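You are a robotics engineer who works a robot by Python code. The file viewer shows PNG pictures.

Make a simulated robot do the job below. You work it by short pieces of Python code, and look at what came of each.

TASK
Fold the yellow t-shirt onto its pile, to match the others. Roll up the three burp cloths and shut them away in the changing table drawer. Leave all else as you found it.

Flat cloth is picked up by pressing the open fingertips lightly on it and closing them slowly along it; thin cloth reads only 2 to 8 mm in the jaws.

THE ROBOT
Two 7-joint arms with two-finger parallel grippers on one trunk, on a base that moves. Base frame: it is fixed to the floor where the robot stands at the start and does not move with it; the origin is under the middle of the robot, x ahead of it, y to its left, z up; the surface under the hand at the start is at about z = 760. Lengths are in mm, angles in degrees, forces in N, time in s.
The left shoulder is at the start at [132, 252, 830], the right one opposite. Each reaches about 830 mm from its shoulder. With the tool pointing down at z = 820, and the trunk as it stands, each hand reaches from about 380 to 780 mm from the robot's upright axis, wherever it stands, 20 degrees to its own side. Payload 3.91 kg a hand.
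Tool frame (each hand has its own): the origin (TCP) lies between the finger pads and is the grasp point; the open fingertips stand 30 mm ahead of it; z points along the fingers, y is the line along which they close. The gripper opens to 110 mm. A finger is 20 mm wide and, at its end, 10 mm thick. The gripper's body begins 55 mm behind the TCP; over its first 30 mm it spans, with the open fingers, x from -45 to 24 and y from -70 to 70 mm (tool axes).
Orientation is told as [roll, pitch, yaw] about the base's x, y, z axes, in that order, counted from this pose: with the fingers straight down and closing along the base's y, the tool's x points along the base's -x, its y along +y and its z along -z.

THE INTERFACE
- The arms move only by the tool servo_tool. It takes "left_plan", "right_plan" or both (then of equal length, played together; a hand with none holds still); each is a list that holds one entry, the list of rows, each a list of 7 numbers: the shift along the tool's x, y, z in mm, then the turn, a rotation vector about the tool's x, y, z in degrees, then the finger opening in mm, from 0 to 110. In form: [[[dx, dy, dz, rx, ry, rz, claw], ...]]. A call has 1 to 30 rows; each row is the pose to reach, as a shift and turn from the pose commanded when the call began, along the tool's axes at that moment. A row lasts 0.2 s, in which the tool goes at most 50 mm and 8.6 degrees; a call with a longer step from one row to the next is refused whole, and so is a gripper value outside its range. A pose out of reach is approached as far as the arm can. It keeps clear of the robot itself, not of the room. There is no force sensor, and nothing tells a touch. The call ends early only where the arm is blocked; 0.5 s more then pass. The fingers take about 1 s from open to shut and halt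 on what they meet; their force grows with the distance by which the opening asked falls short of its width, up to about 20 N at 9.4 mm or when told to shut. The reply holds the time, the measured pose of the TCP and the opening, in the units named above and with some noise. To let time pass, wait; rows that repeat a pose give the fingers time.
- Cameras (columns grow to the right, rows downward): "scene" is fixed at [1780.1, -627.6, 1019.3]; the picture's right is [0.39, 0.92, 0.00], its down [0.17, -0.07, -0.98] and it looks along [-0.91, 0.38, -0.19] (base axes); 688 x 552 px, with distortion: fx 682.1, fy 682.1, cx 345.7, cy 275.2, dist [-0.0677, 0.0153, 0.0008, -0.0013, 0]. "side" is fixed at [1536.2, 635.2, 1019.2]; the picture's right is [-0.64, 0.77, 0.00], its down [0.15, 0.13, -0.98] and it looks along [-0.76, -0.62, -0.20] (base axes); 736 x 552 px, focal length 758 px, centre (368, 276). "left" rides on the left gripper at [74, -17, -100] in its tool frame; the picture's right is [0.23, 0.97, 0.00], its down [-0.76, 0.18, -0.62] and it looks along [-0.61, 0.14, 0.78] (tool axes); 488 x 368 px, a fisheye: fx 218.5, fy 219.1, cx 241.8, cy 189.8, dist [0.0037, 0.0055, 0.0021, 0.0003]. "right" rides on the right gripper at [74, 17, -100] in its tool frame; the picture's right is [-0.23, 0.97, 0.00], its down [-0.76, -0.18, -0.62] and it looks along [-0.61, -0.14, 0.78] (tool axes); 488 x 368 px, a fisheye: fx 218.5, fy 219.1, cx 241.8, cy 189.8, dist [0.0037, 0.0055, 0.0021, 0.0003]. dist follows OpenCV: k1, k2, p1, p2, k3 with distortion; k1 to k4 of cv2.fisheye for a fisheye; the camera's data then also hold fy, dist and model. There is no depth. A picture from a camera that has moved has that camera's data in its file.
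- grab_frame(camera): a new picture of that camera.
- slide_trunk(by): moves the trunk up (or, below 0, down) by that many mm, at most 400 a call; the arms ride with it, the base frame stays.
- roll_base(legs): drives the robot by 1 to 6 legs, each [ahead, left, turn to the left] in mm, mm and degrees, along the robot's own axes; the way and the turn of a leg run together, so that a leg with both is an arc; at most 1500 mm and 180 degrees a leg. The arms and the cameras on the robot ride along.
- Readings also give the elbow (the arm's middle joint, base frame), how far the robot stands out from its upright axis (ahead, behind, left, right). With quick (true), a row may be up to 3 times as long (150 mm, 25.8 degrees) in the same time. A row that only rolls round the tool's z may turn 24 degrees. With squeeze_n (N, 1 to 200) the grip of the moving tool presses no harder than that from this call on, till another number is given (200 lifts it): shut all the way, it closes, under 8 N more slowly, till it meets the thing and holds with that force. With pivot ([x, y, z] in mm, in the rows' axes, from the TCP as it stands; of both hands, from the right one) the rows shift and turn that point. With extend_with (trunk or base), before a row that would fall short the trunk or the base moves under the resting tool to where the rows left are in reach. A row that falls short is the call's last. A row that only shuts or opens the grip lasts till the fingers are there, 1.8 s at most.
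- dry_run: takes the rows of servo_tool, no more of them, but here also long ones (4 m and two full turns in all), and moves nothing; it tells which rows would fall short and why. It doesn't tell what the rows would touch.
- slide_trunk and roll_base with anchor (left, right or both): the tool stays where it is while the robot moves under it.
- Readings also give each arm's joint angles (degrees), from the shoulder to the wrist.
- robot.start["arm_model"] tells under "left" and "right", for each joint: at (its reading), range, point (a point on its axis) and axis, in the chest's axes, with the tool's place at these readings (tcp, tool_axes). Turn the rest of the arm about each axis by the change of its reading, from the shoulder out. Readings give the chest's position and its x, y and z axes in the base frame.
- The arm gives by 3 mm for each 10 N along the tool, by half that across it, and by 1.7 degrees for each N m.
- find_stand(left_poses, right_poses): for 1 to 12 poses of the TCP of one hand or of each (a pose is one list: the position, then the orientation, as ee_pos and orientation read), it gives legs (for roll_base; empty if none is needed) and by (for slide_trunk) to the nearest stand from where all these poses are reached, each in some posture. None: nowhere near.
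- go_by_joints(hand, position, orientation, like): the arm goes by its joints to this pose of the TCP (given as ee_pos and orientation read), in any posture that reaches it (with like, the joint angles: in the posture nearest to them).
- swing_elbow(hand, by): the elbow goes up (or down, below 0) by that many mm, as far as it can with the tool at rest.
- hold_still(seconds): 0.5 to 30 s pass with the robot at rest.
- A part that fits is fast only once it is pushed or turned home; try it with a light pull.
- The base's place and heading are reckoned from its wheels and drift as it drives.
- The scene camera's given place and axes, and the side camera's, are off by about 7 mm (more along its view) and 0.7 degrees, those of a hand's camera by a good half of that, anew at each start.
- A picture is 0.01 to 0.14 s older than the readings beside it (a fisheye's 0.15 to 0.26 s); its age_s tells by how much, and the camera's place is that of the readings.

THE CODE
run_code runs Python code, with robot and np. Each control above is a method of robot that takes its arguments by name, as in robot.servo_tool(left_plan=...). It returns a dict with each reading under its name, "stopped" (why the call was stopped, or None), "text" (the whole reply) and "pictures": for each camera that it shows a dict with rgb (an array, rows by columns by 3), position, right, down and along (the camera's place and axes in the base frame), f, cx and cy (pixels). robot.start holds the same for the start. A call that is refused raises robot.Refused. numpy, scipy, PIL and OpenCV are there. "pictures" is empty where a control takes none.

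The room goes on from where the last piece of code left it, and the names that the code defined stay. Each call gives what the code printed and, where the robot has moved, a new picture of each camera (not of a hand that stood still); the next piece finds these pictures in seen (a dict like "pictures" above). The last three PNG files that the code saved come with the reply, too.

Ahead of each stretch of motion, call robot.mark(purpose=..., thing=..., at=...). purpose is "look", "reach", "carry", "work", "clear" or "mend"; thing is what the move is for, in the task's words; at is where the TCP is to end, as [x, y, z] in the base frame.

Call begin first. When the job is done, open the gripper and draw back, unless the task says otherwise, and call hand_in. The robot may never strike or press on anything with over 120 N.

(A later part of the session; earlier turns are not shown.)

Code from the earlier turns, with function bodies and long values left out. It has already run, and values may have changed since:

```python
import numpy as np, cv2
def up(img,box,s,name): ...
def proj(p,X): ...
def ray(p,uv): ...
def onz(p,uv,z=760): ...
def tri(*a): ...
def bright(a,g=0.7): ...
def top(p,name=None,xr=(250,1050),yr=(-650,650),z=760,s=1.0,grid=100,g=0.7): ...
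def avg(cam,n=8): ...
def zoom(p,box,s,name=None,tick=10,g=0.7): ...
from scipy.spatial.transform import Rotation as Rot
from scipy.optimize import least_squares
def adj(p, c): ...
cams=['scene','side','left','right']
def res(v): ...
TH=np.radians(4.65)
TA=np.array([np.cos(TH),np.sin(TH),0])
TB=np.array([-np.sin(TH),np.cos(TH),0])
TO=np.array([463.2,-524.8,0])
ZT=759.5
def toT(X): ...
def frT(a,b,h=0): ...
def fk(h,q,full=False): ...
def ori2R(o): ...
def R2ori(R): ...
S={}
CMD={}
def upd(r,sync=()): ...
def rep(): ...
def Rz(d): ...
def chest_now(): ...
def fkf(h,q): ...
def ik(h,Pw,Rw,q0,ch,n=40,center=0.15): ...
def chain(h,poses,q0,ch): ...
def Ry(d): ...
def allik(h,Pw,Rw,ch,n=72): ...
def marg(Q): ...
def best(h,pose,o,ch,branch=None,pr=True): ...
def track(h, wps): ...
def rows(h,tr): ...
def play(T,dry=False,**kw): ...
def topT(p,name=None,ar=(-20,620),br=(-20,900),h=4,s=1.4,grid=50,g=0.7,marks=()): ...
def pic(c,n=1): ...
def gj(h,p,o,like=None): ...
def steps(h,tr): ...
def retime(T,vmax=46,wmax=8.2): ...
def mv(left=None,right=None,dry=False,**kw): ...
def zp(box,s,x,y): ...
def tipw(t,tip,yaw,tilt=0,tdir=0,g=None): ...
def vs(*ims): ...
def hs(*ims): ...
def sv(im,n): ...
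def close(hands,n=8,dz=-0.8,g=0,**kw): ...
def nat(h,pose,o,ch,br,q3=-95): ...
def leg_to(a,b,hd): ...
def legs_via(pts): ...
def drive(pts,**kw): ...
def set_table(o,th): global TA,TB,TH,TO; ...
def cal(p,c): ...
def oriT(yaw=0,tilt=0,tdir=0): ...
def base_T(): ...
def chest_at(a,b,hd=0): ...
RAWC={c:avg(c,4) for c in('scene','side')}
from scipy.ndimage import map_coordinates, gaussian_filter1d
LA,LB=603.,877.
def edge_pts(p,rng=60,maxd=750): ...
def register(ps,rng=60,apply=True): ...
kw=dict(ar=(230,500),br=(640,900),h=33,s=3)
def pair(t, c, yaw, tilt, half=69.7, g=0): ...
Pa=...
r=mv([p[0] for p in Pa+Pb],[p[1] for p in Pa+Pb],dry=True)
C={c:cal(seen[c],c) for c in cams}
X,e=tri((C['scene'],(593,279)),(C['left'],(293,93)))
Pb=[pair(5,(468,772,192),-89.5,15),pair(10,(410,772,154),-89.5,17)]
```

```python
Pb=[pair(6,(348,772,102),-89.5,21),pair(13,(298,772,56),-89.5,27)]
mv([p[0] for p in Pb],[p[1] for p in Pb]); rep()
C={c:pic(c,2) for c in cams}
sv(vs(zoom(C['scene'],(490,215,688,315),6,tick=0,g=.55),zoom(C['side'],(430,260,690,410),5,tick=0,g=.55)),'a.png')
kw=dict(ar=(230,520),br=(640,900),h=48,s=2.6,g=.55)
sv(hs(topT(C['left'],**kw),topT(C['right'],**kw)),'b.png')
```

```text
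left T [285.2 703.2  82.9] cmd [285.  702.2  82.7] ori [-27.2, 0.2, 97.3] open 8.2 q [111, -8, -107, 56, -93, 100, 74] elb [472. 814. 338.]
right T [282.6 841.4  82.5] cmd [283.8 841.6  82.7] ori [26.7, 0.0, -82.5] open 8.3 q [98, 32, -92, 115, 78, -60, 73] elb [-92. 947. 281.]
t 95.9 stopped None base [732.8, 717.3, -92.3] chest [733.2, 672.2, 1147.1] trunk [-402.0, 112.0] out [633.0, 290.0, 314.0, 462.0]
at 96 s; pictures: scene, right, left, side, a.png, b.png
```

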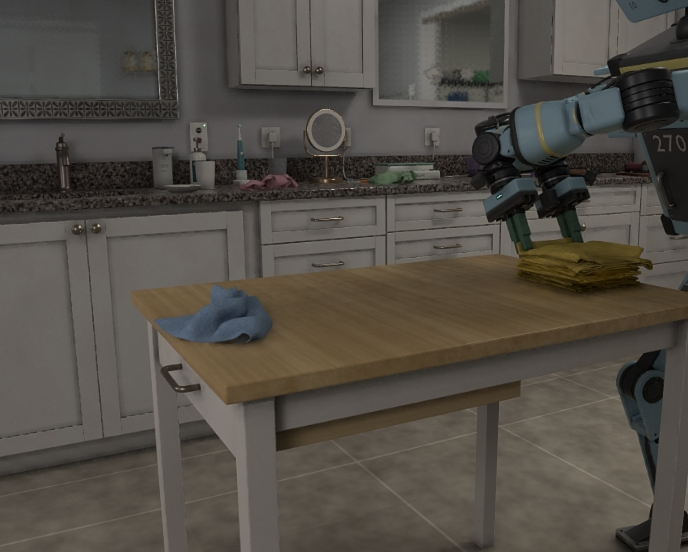

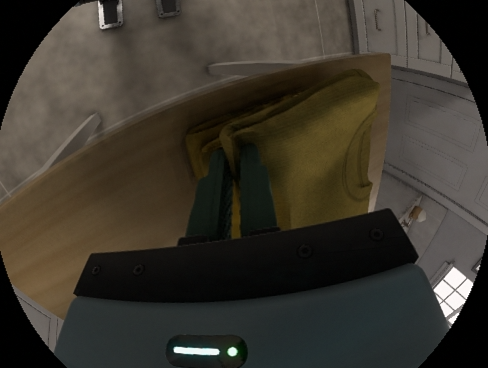

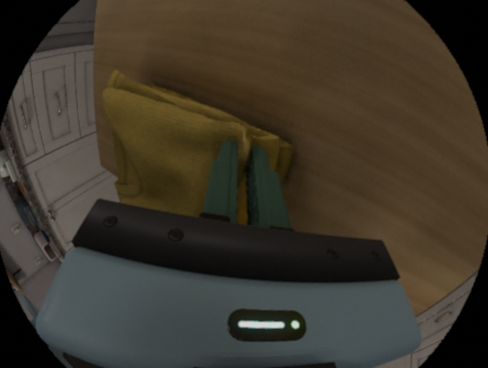

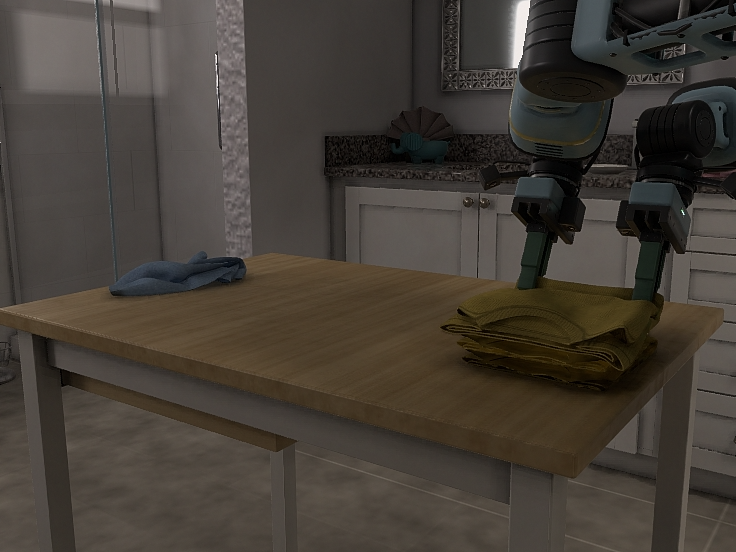

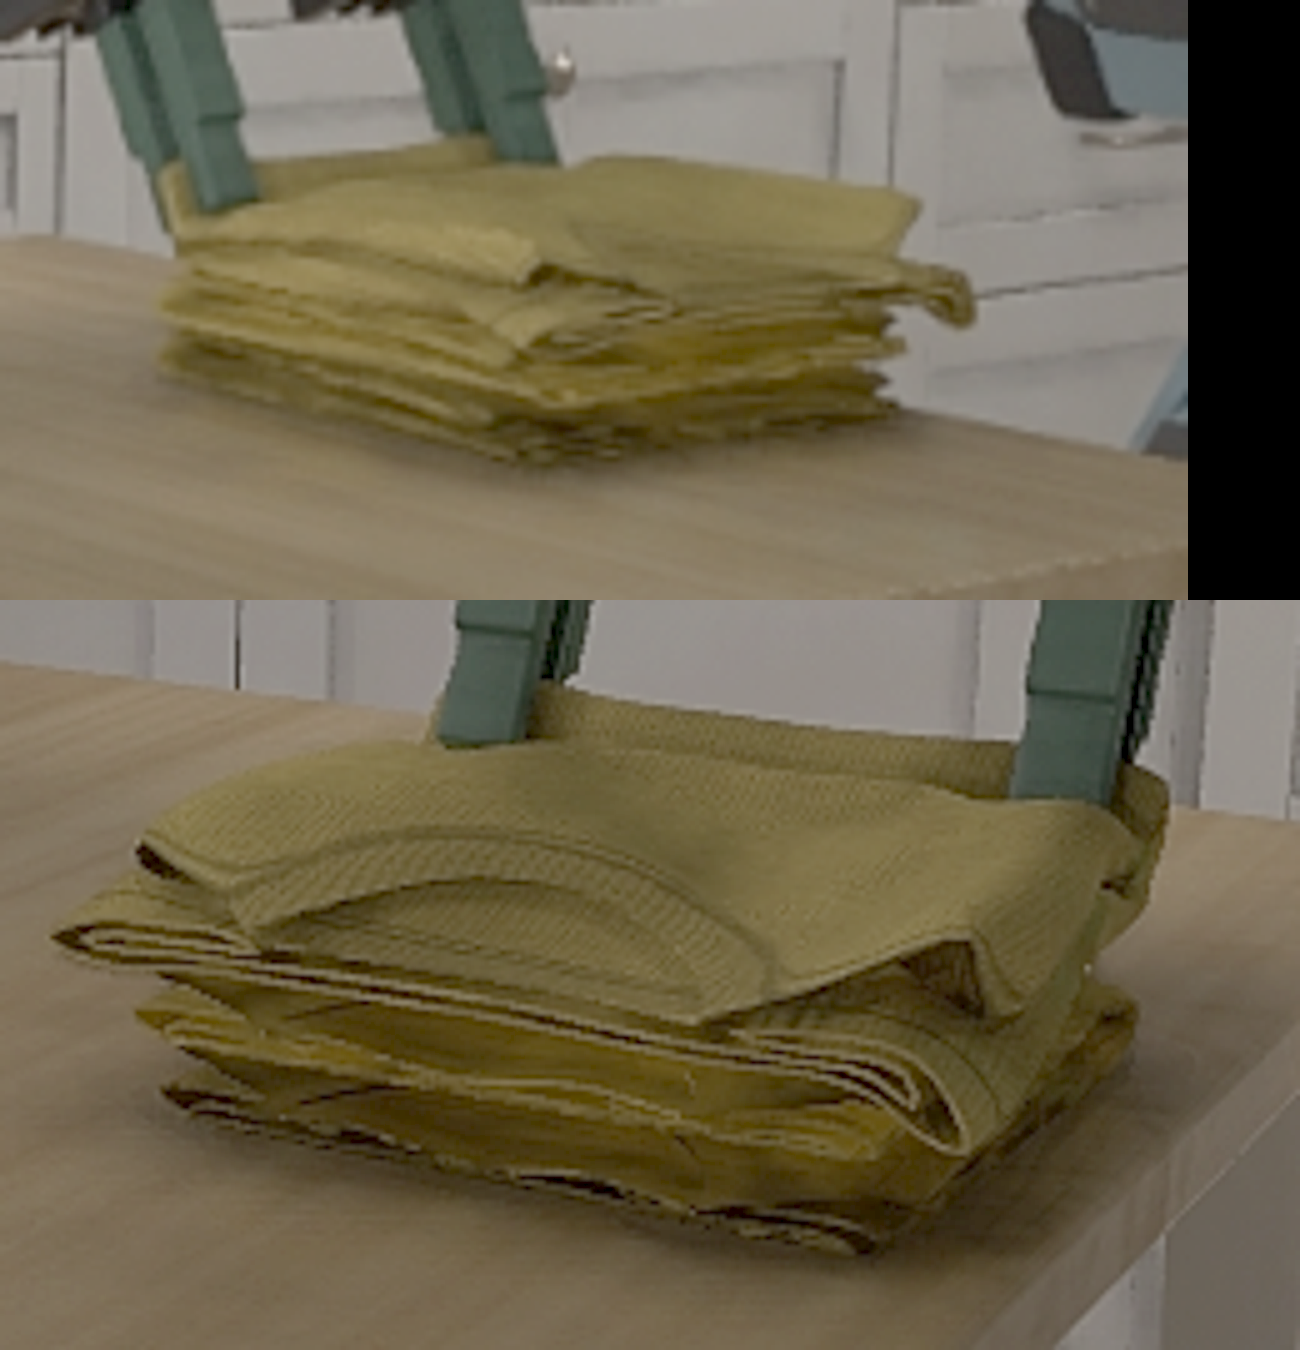

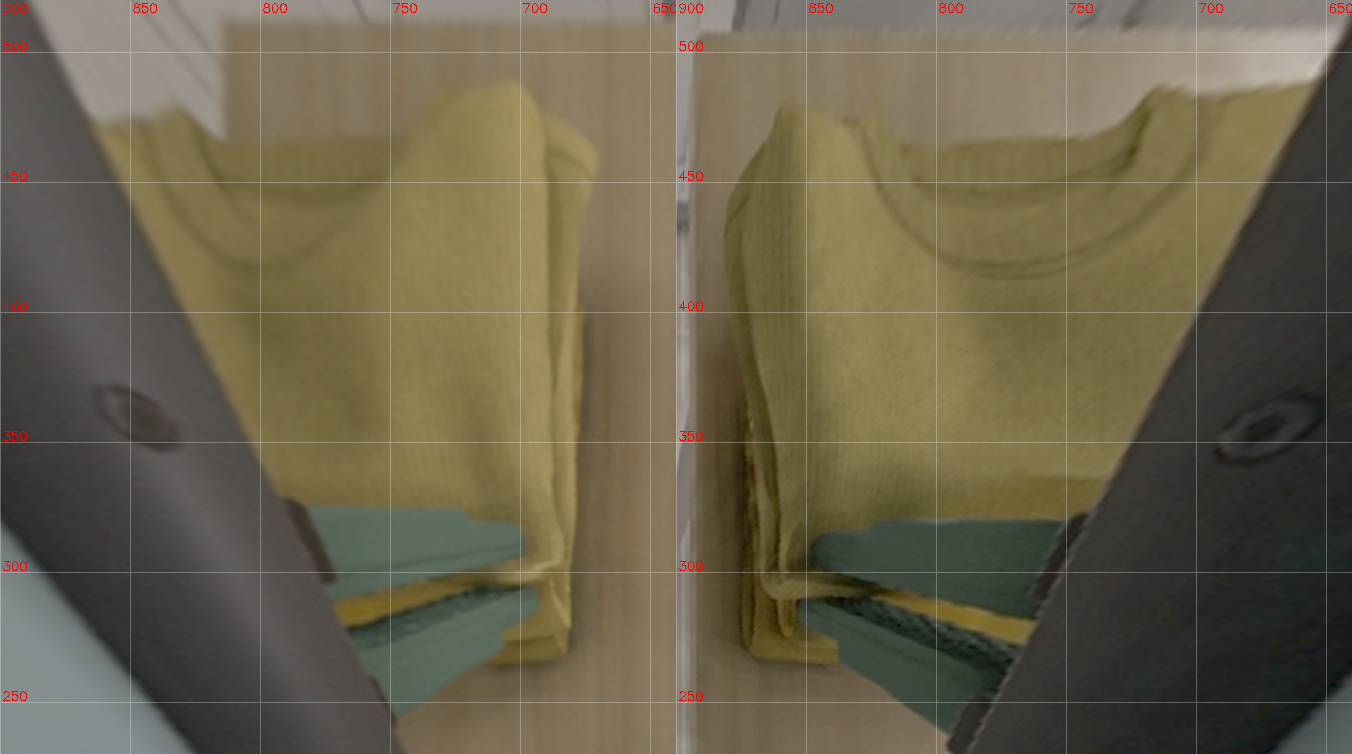

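```python
robot.mark(purpose='clear',thing='yellow t-shirt',at=frT(240,690,190).tolist())
pl=toT(CMD['left'][0]); pr=toT(CMD['right'][0])
mv([(2,pl+[-3,0,1],None,28),(6,pl+[-27,0,40],None,30),(11,(262,690,200),(90,5,0),50)],[(2,pr+[-3,0,1],None,28),(6,pr+[-27,0,40],None,30),(11,(225,860,200),(-90,5,0),50)]); rep()
C={c:pic(c,2) for c in cams}
sv(vs(zoom(C['scene'],(490,215,688,315),6,tick=0,g=.55),zoom(C['side'],(430,260,690,410),5,tick=0,g=.55)),'a.png')
kw=dict(ar=(230,520),br=(640,900),h=55,s=2.6,g=.55)
sv(hs(topT(C['left'],**kw),topT(C['right'],**kw)),'b.png')
```

```text
left T [261.4 689.7 201.2] cmd [262. 690. 200.] ori [-5.3, 0.1, 97.2] open 50.5 q [120, 3, -93, 70, -87, 94, 76] elb [535. 795. 397.]
right T [223.9 859.6 198.5] cmd [225. 860. 200.] ori [5.1, -0.1, -83.1] open 49.7 q [118, 32, -90, 123, 92, -85, 83] elb [-93. 927. 390.]
t 99.2 stopped None base [732.7, 717.3, -92.3] chest [733.1, 672.0, 1146.7] trunk [-402.0, 112.0] out [642.0, 291.0, 314.0, 460.0]
at 99 s; pictures: scene, right, left, side, a.png, b.png
```

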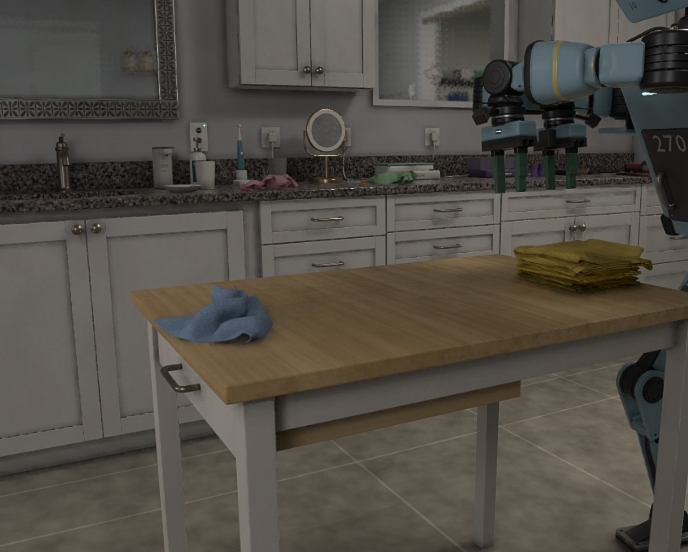

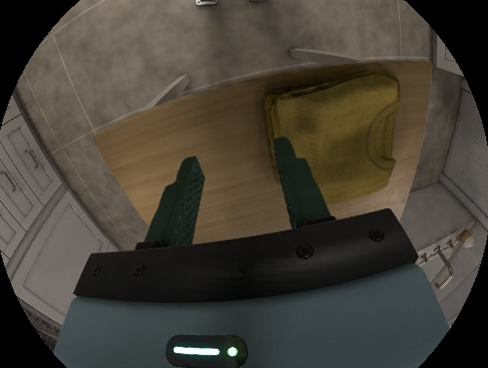

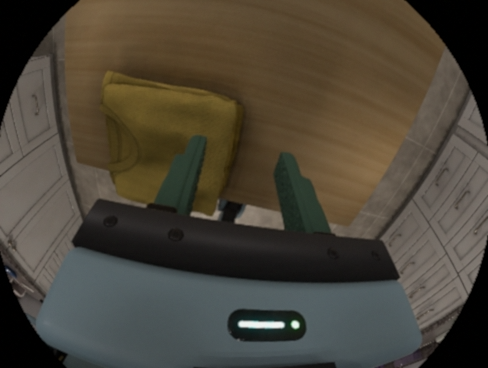

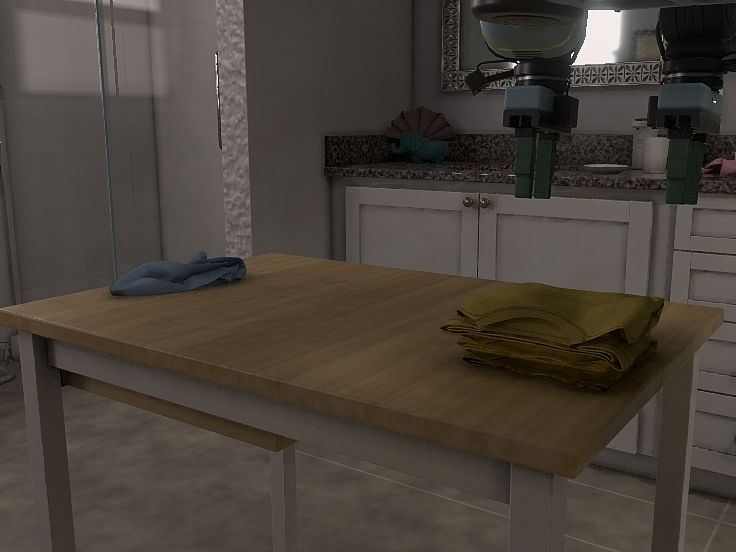

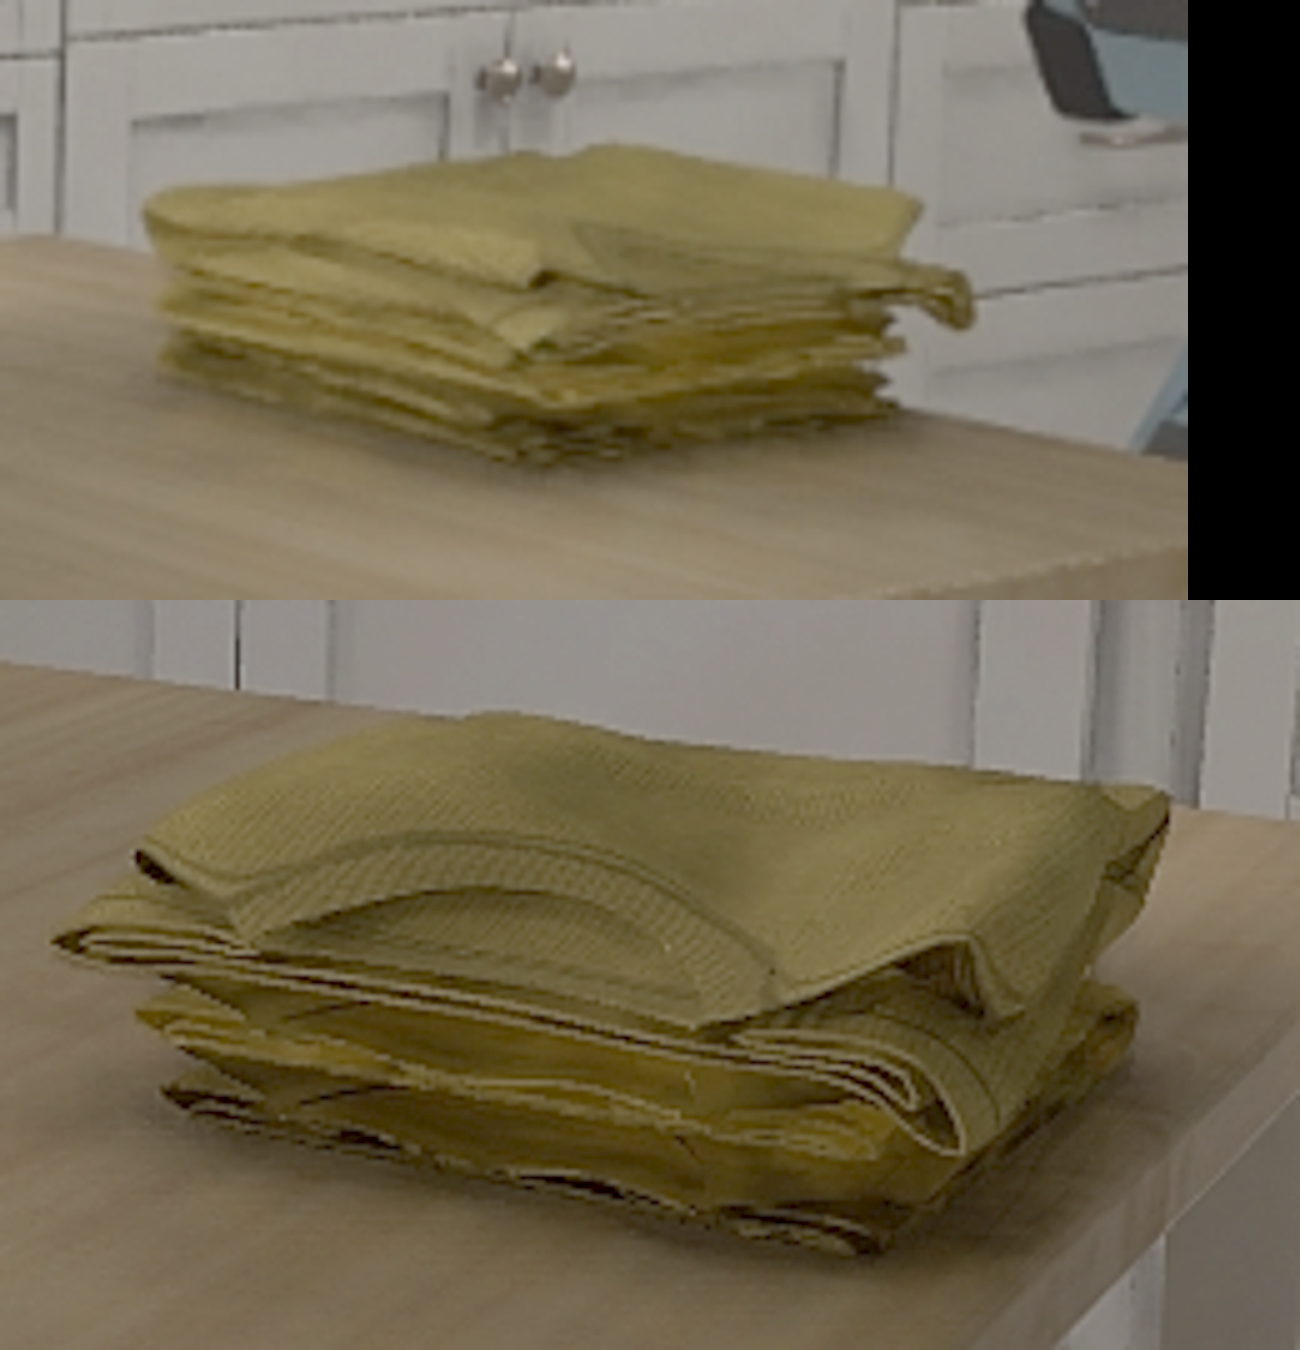

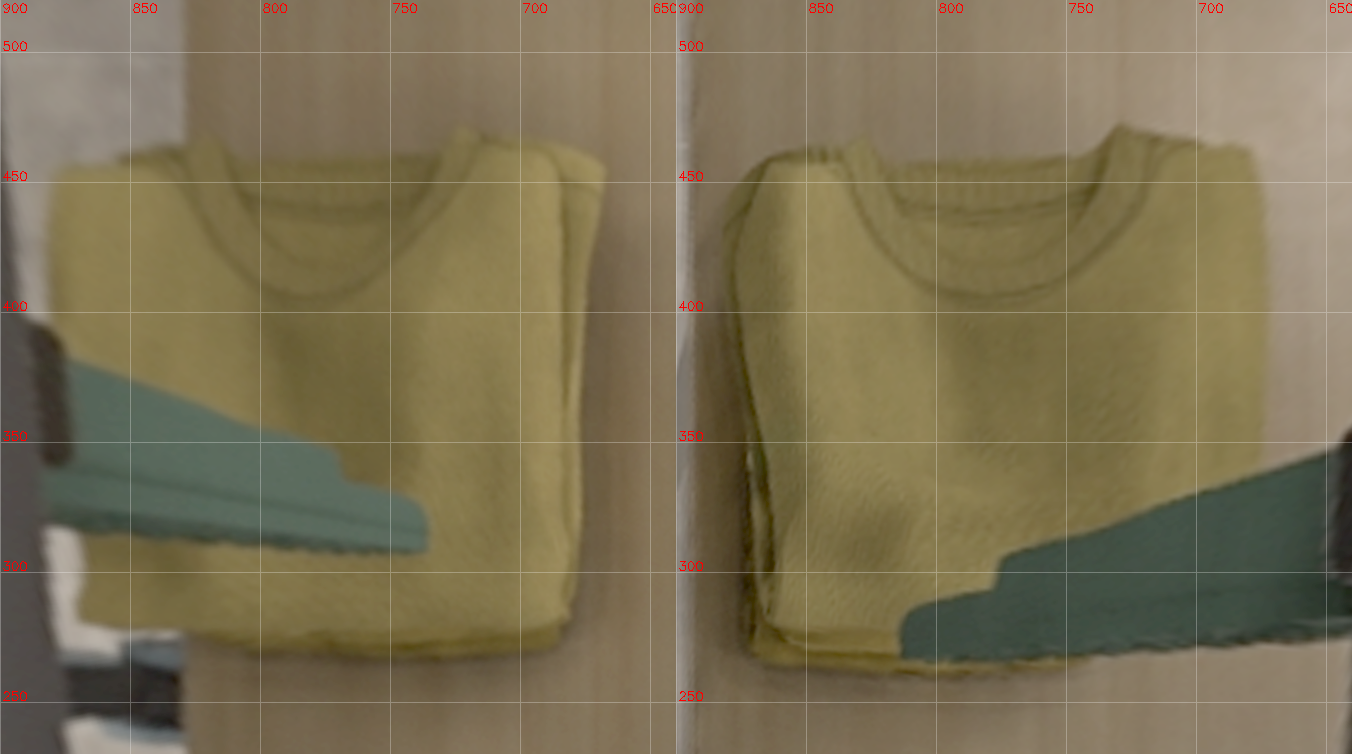

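```python
for n,a,b in [('hem R',(439.9,326.9),(574.8,274.5)),('hem L',(622.5,369.5),(651.7,268.2)),('shoulder R',(457,310),(578.5,261.5)),('shoulder L top',(623,328),(642.5,248.5))]:
    X,e=tri((C['side'],a),(C['scene'],b)); print(n,toT(X),e)
D={c:cal(RAWC[c],c) for c in RAWC}
sv(vs(zoom(D['scene'],(140,100,340,215),7),zoom(D['scene'],(300,130,500,215),7)),'a.png')
zoom(D['side'],(620,90,736,240),7,'b.png')
```

```text
hem R [460.5 668.8  40.2] [2.1, 2.1]
hem L [460.9 869.5  31.1] [0.3, 0.3]
shoulder R [452.2 685.2  60.2] [1.9, 1.9]
shoulder L top [443.  862.2  66.9] [0.3, 0.3]
at 99 s; pictures: a.png, b.png
```

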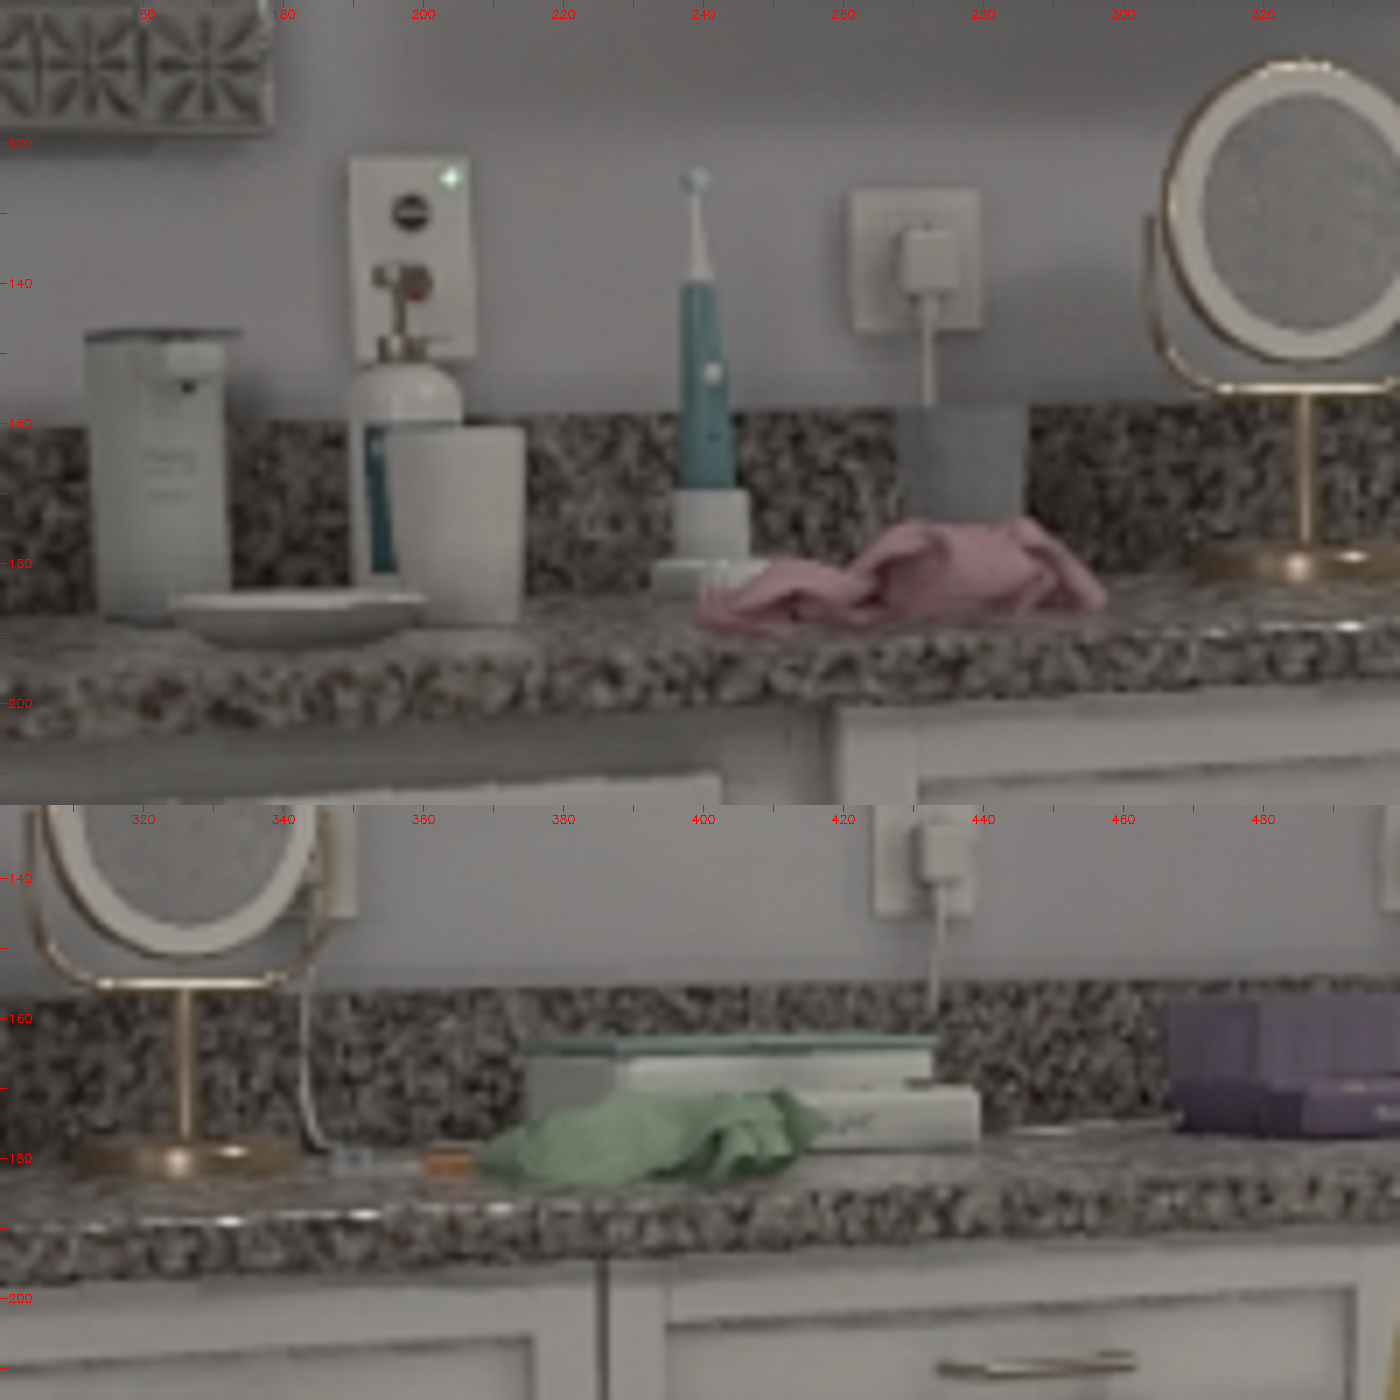

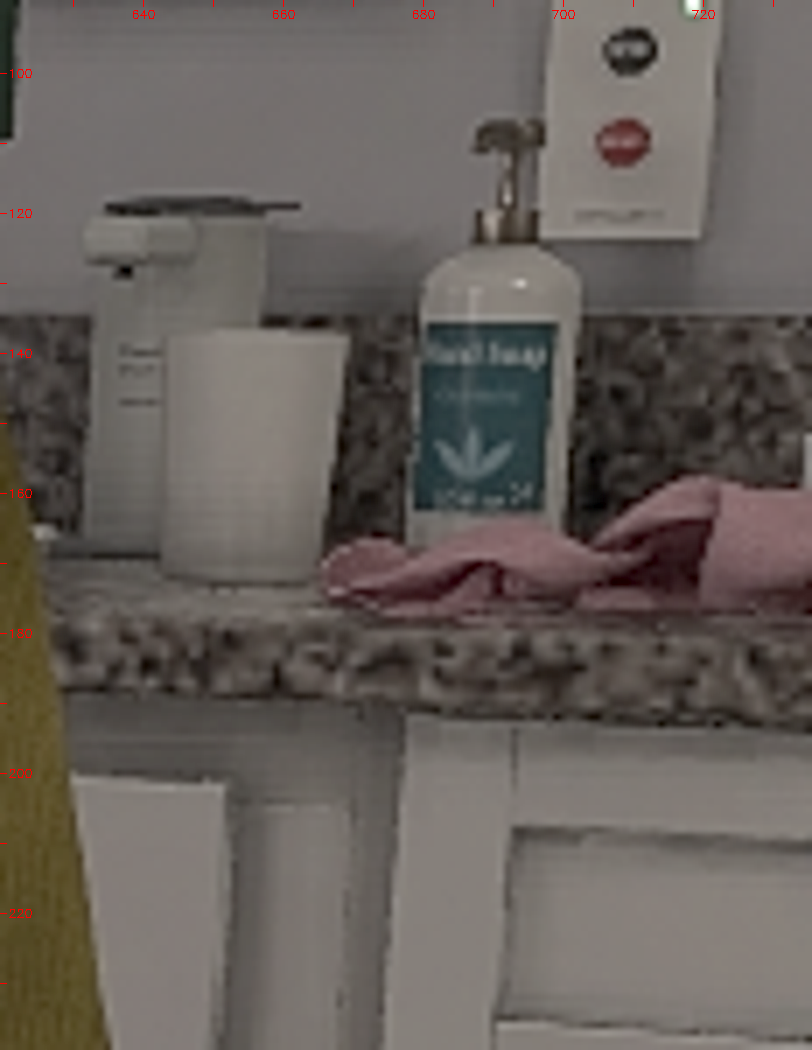

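```python
z1=lambda x,y:zp((140,100),7,x,y); z2=lambda x,y:zp((300,130),7,x,y-805); z3=lambda x,y:zp((620,90),7,x,y)
for n,a,b in [('cup base',z1(460,624),z3(243,579)),('cup top',z1(453,428),z3(256,332)),('soap pump',z1(400,270),z3(508,125)),('red button',z1(414,285),z3(623,142)),('pink end',z1(700,610),z3(322,575)),('pink hump',z1(930,530),z3(712,480)),('cab corner',z1(722,772),z3(226,783))]:
    X,e=tri((D['scene'],a),(D['side'],b)); print(n,toT(X),e)
X,e=tri((D['scene'],z1(460,624)),(D['side'],z3(243,579))); zc=X[2]; print('counter z',zc)
def ona(p,uv,a):
    d=ray(p,uv); o=np.asarray(p['position']); t=(a-(o-TO)@TA)/(d@TA); return toT(o+t*d)
for a in(-900,-950,-1000,-1050):
    print(a,'edge',ona(D['scene'],z1(1000,636),a),'pink',ona(D['scene'],z1(700,630),a),ona(D['scene'],z1(1105,605),a),'green',ona(D['scene'],z2(475,1175),a),ona(D['scene'],z2(820,1140),a))
print('edge side',[ona(D['side'],z3(600,620),a) for a in(-900,-950)])
print('mirror',ona(D['scene'],z1(1300,580),-1150),'box',ona(D['scene'],z2(975,1148),-1100))
```

```text
cup base [-1127.2   469.2   122.8] [0.3, 0.3]
cup top [-1121.6   468.9   223.5] [0.6, 0.6]
soap pump [-1355.3   508.2   308.8] [1.4, 1.4]
red button [-1439.5   538.7   302.1] [1.7, 1.7]
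pink end [-957.9  542.7  134.8] [1.0, 1.0]
pink hump [-979.7  673.1  170.9] [2.9, 2.9]
cab corner [-894.3  529.4   60.1] [0.9, 0.9]
counter z 882.3
-900 edge [-900.   677.5  118. ] pink [-900.   523.1  127.4] [-900.   734.1  131.1] green [-900.  1013.3  133.7] [-900.  1228.4  145.5]
-950 edge [-950.   697.5  114.9] pink [-950.   539.7  124.4] [-950.   755.5  128.2] green [-950.  1041.   130.9] [-950. 1261.  143.]
-1000 edge [-1000.    717.6   111.7] pink [-1000.    556.3   121.5] [-1000.    776.9   125.4] green [-1000.   1068.7   128.1] [-1000.   1293.6   140.5]
-1050 edge [-1050.    737.7   108.6] pink [-1050.    572.9   118.5] [-1050.    798.3   122.5] green [-1050.   1096.4   125.3] [-1050.   1326.2   137.9]
edge side [array([-900. ,  654.6,  126.3]), array([-950. ,  644.5,  123. ])]
mirror [-1150.    961.1   126.3] box [-1100.   1470.5   127.4]
at 99 s; pictures: none, as the robot has not moved
```

```python
def rel(x,y,h):
    a,b,hd=base_T(); d=Rz(hd)@np.array([x,y,0]); return (a+d[0],b+d[1],h)
hd=base_T()[2]
robot.mark(purpose='reach',thing='burp cloths',at=frT(-980,655,170).tolist())
Lw=[(7,rel(520,110,265),(hd+140,),60),(14,rel(470,210,320),(hd+70,),60),(22,rel(440,250,345),(hd,),60)]
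Rw=[(7,rel(390,-160,265),(hd+6,),60),(14,rel(420,-225,320),(hd+2,),60),(22,rel(440,-250,345),(hd,),60)]
r=mv(Lw,Rw,dry=True)
if 'every row' in r['text']:
    mv(Lw,Rw); rep()
    r=drive([(-230,1250,-140),(-510,925,180)])
```

```text
left rows 25 max step 22.3 mm 8.1 deg
right rows 25 max step 18.0 mm 0.9 deg
left hand would fall short: row 24, 25 (row 24: joint 1, 7 at its end (1 is at the shoulder); short by 2.0 mm and 62.0 degrees; another posture of the arm reaches the last pose; with extend_with the robot looks for a place from which the rows are in reach)
at 99 s; pictures: scene, side
```

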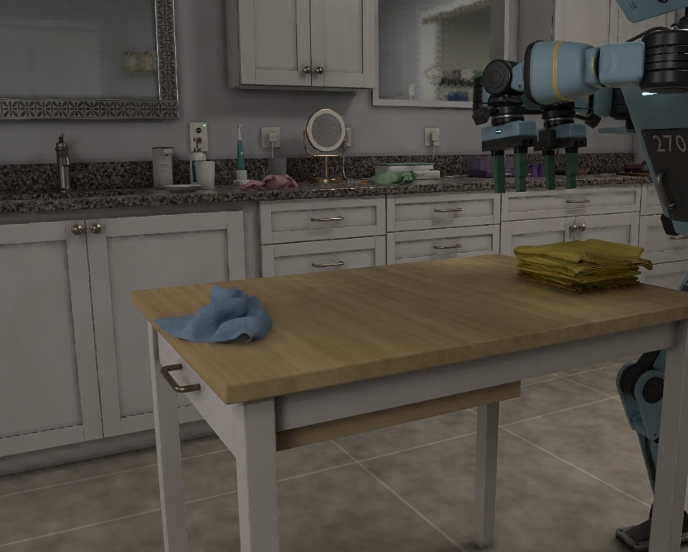

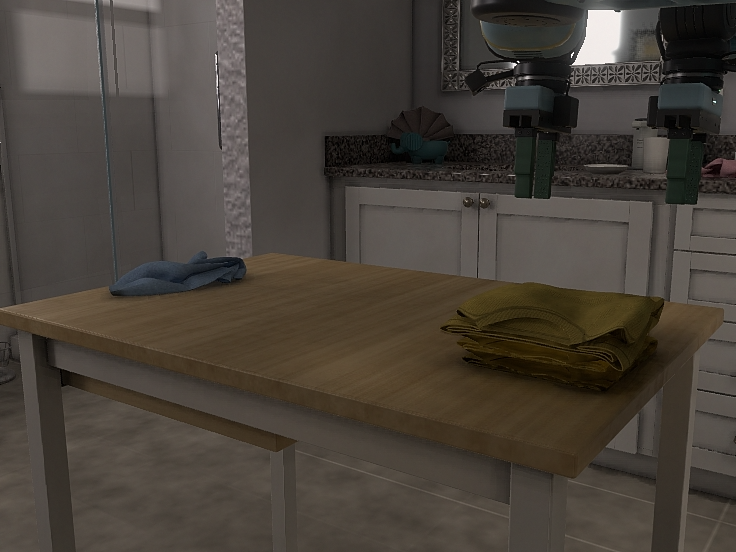

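```python
def rows(h,tr):
    P0,Rc,_=CMD[h]; out=[]; pv=np.zeros(3)
    for p,R,g in tr:
        v=np.degrees(Rot.from_matrix(Rc.T@R).as_rotvec()); n=np.linalg.norm(v)
        if n>1e-6: v=min([v*(1+k*360/n) for k in(-1,0,1)],key=lambda w:np.linalg.norm(w-pv))
        pv=v; out.append([*map(float,Rc.T@(p-P0)),*map(float,v),float(np.clip(g,0,110))])
    return out
r=mv(Lw,Rw,dry=True)
if 'every row' in r['text']:
    mv(Lw,Rw); rep()
    r=drive([(-230,1250,-140),(-510,925,180)])
```

```text
left rows 25 max step 22.3 mm 8.1 deg
right rows 25 max step 18.0 mm 0.9 deg
every row is in reach
left T [533.7 750.2 345.8] cmd [533.2 749.9 345. ] ori [0.2, 0.1, -92.5] open 60.1 q [132, 52, -81, 112, -73, 106, -117] elb [803. 868. 443.]
right T [ 40.1 832.4 345.2] cmd [ 39.9 831.3 345. ] ori [-0.1, -0.3, -92.1] open 60.0 q [134, 53, -83, 112, 108, -105, 62] elb [-179. 1033.  448.]
t 104.7 stopped None base [732.8, 717.3, -92.3] chest [733.1, 671.1, 1145.3] trunk [-402.0, 112.0] out [491.0, 291.0, 564.0, 570.0]
[[275.1, -534.8, -40.63], [382.0, 214.0, -40.0]]
left T [-945.2  665.4  344.4] cmd [-945.2  665.4  344.4] ori [0.1, 0.1, -171.7] open 60.1 q [132, 52, -81, 112, -73, 106, -117] elb [-783.  423.  446.]
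right T [-955.  1165.1  345.2] cmd [-955.  1165.1  345.2] ori [-0.1, 0.1, -171.5] open 60.0 q [134, 53, -83, 112, 108, -105, 62] elb [-802. 1419.  450.]
t 112.4 stopped None base [-94.8, 311.9, -171.4] chest [-137.8, 304.7, 1146.9] trunk [-400.0, 114.0] out [491.0, 291.0, 565.0, 569.0]
base T [-512.9  924.3 -178.5]
at 112 s; pictures: scene, right, left, side
```

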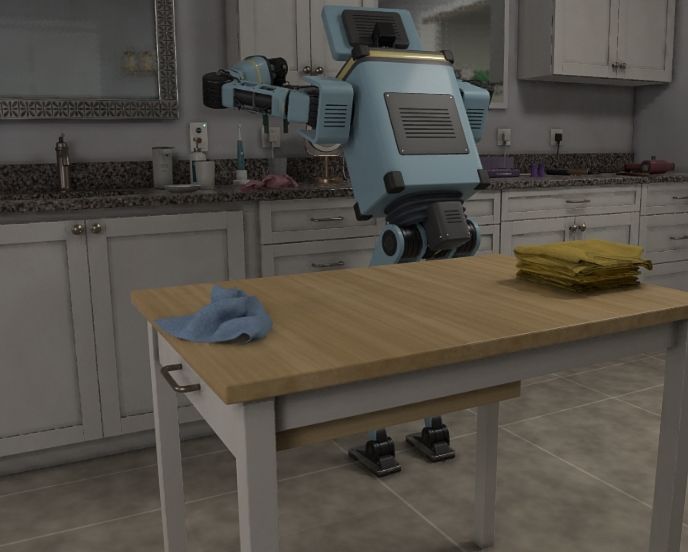

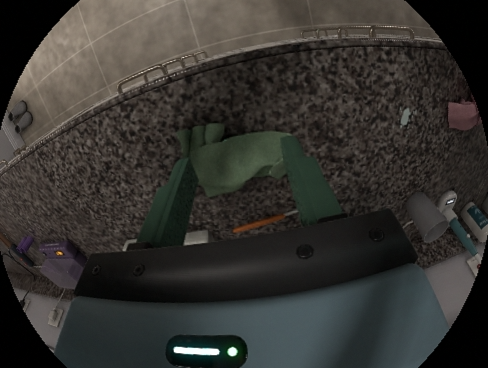

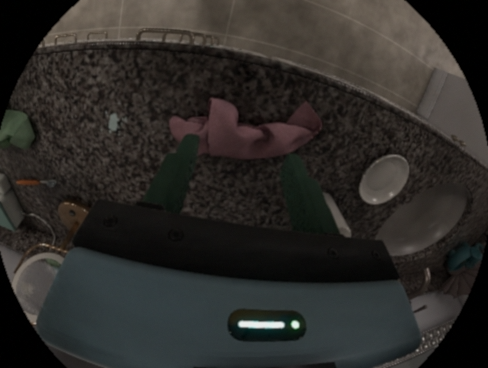

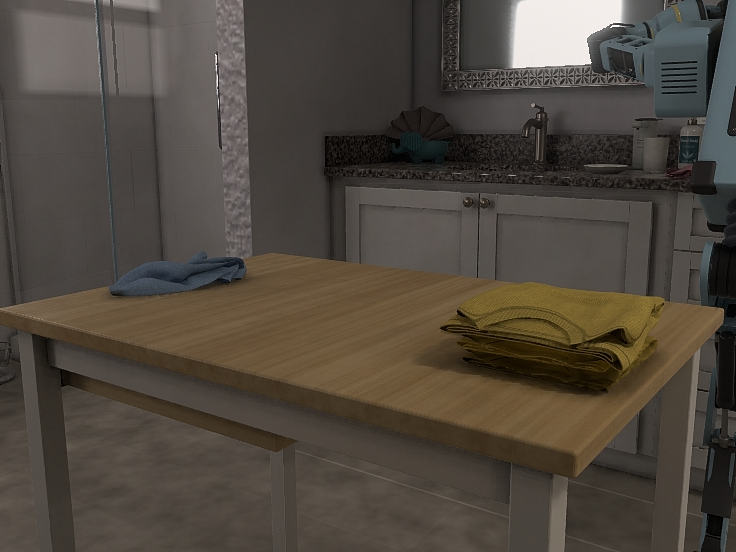

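```python
K={c:pic(c,6) for c in('left','right')}
sv(vs(zoom(K['left'],(150,80,340,180),7,g=.5),zoom(K['right'],(150,105,340,215),7,g=.5)),'a.png')
X,e=tri((K['left'],(114,122)),(K['right'],(406,117))); print('blob',toT(X),e)
sv(vs(topT(K['left'],ar=(-1160,-840),br=(450,900),h=135,s=2.4,g=.5),topT(K['right'],ar=(-1160,-840),br=(940,1390),h=135,s=2.4,g=.5)),'b.png')
```

```text
blob [-1030.1   872.6   121.7] [0.9, 0.9]
at 112 s; pictures: a.png, b.png
```

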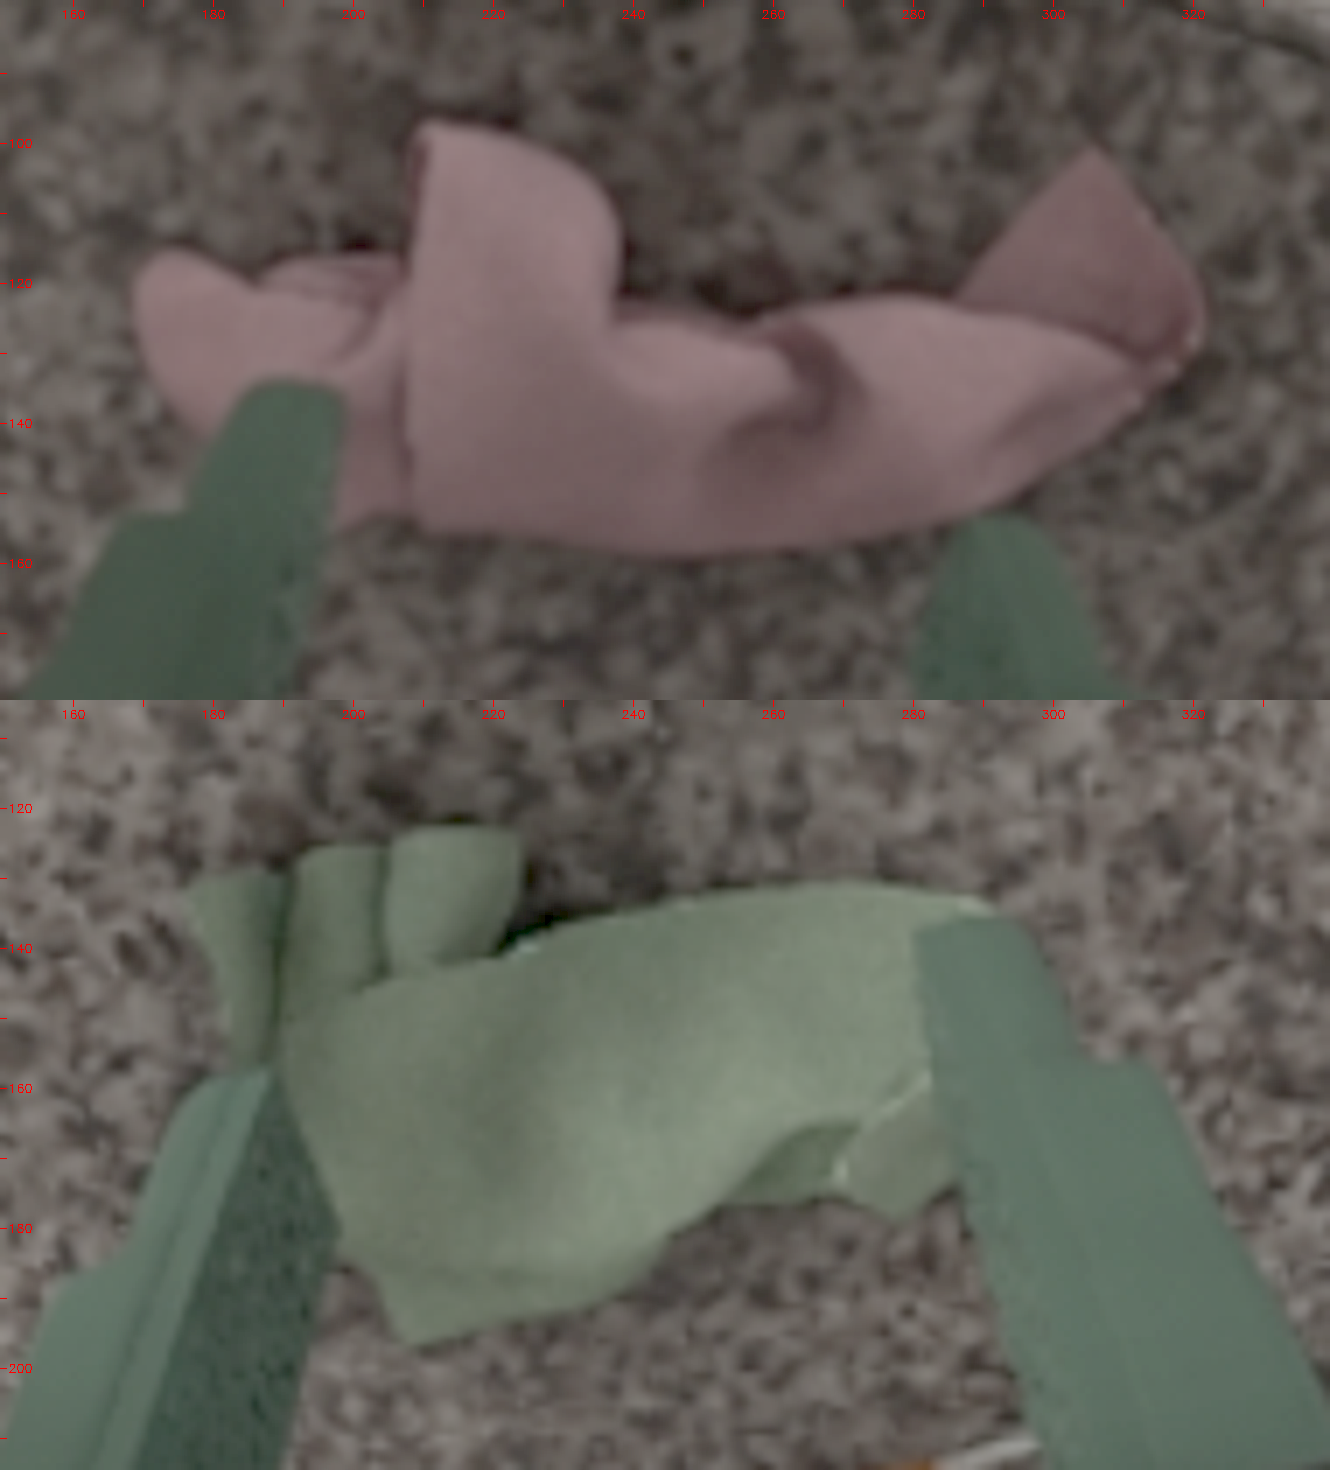

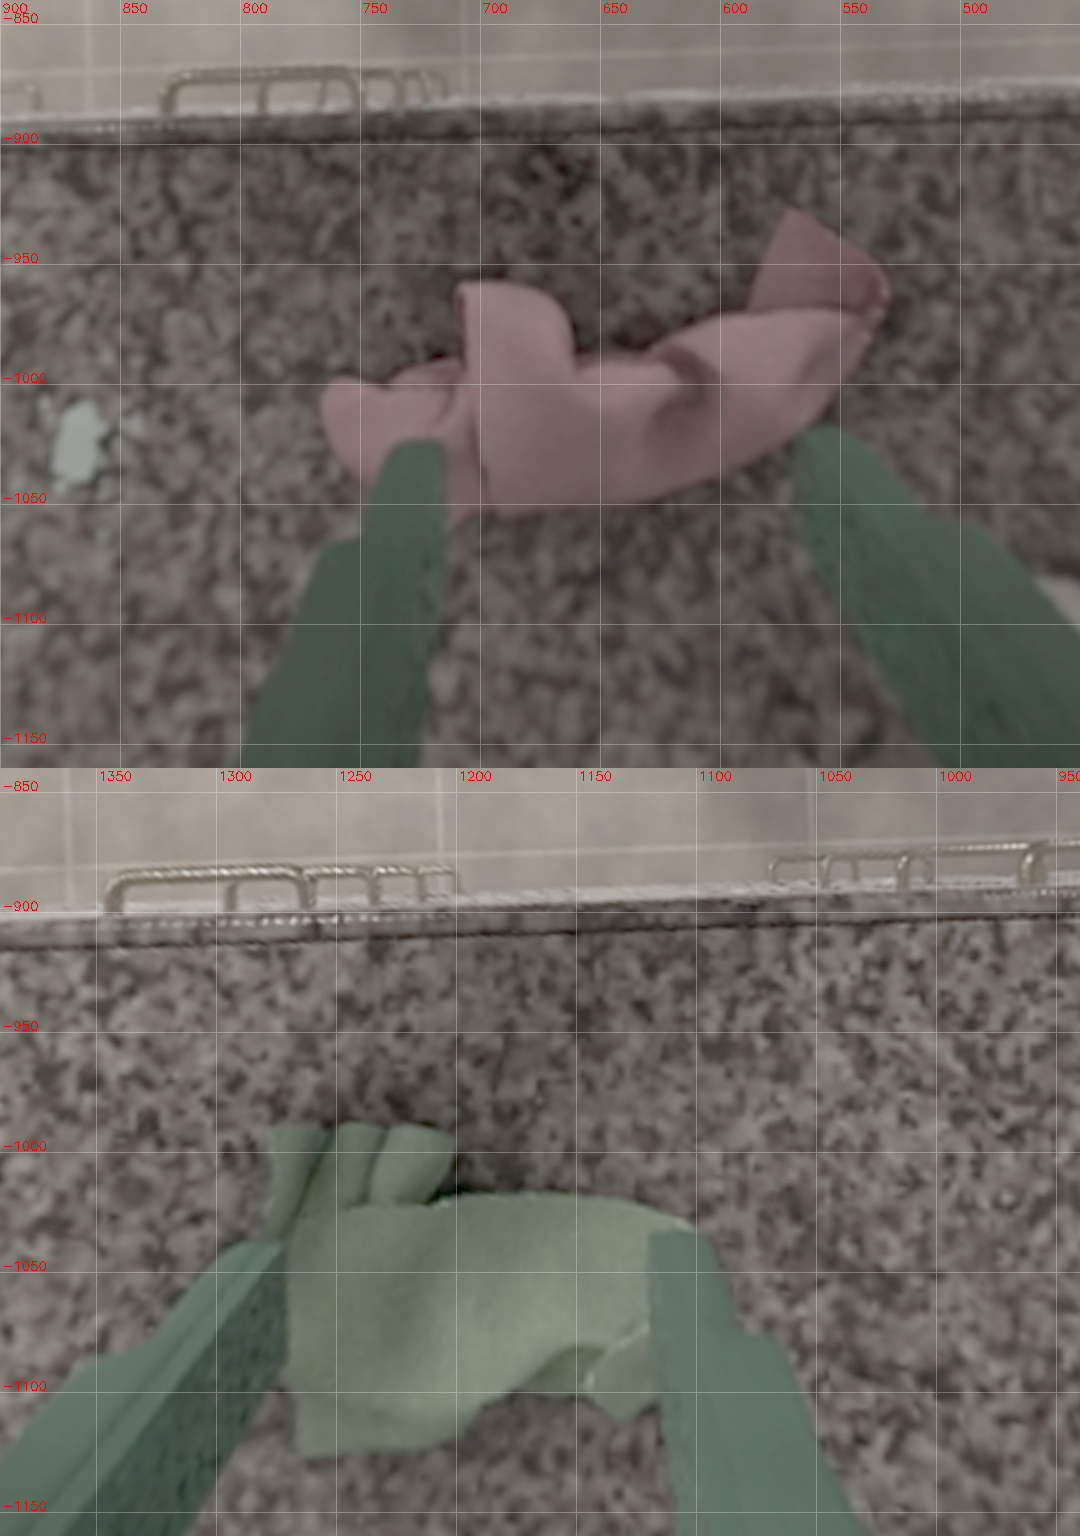

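```python
def onh(p,uv,h): return toT(onz(p,uv,ZT+h))
pk=[onh(K['left'],u,124) for u in((305.5,100),(287,122),(318,118))]; gk=[onh(K['right'],u,126) for u in((208.5,196),(202,186),(232,191))]
print(pk,gk)
robot.mark(purpose='reach',thing='burp cloths',at=frT(-950,560,152).tolist())
mv([(10,(-950,560,235),(195,),38)],[(10,(-1112,1248,245),(135,),38)]); rep()
K2={c:pic(c,4) for c in('left','right')}
sv(vs(zoom(K2['left'],(140,60,340,190),6,g=.5),zoom(K2['right'],(140,60,340,220),6,g=.5)),'a.png')
```

```text
[array([-928. ,  567.6,  124. ]), array([-971.7,  583.6,  124. ]), array([-949.7,  536.4,  124. ])] [array([-1132.7,  1266. ,   126. ]), array([-1107. ,  1270.8,   126. ]), array([-1129.9,  1218.8,   126. ])]
left T [-949.7  561.2  234.5] cmd [-950.  560.  235.] ori [0.2, -0.1, -157.8] open 38.2 q [119, 68, -85, 114, -86, 96, -120] elb [-713.  367.  391.]
right T [-1110.9  1249.4   246.3] cmd [-1112.  1248.   245.] ori [0.0, 0.1, 142.3] open 37.8 q [123, 46, -91, 76, 94, -95, 77] elb [-835. 1384.  409.]
t 115.8 stopped None base [-95.0, 311.7, -171.4] chest [-135.9, 305.0, 1149.6] trunk [-400.0, 114.0] out [650.0, 289.0, 618.0, 537.0]
at 116 s; pictures: scene, right, left, side, a.png
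```

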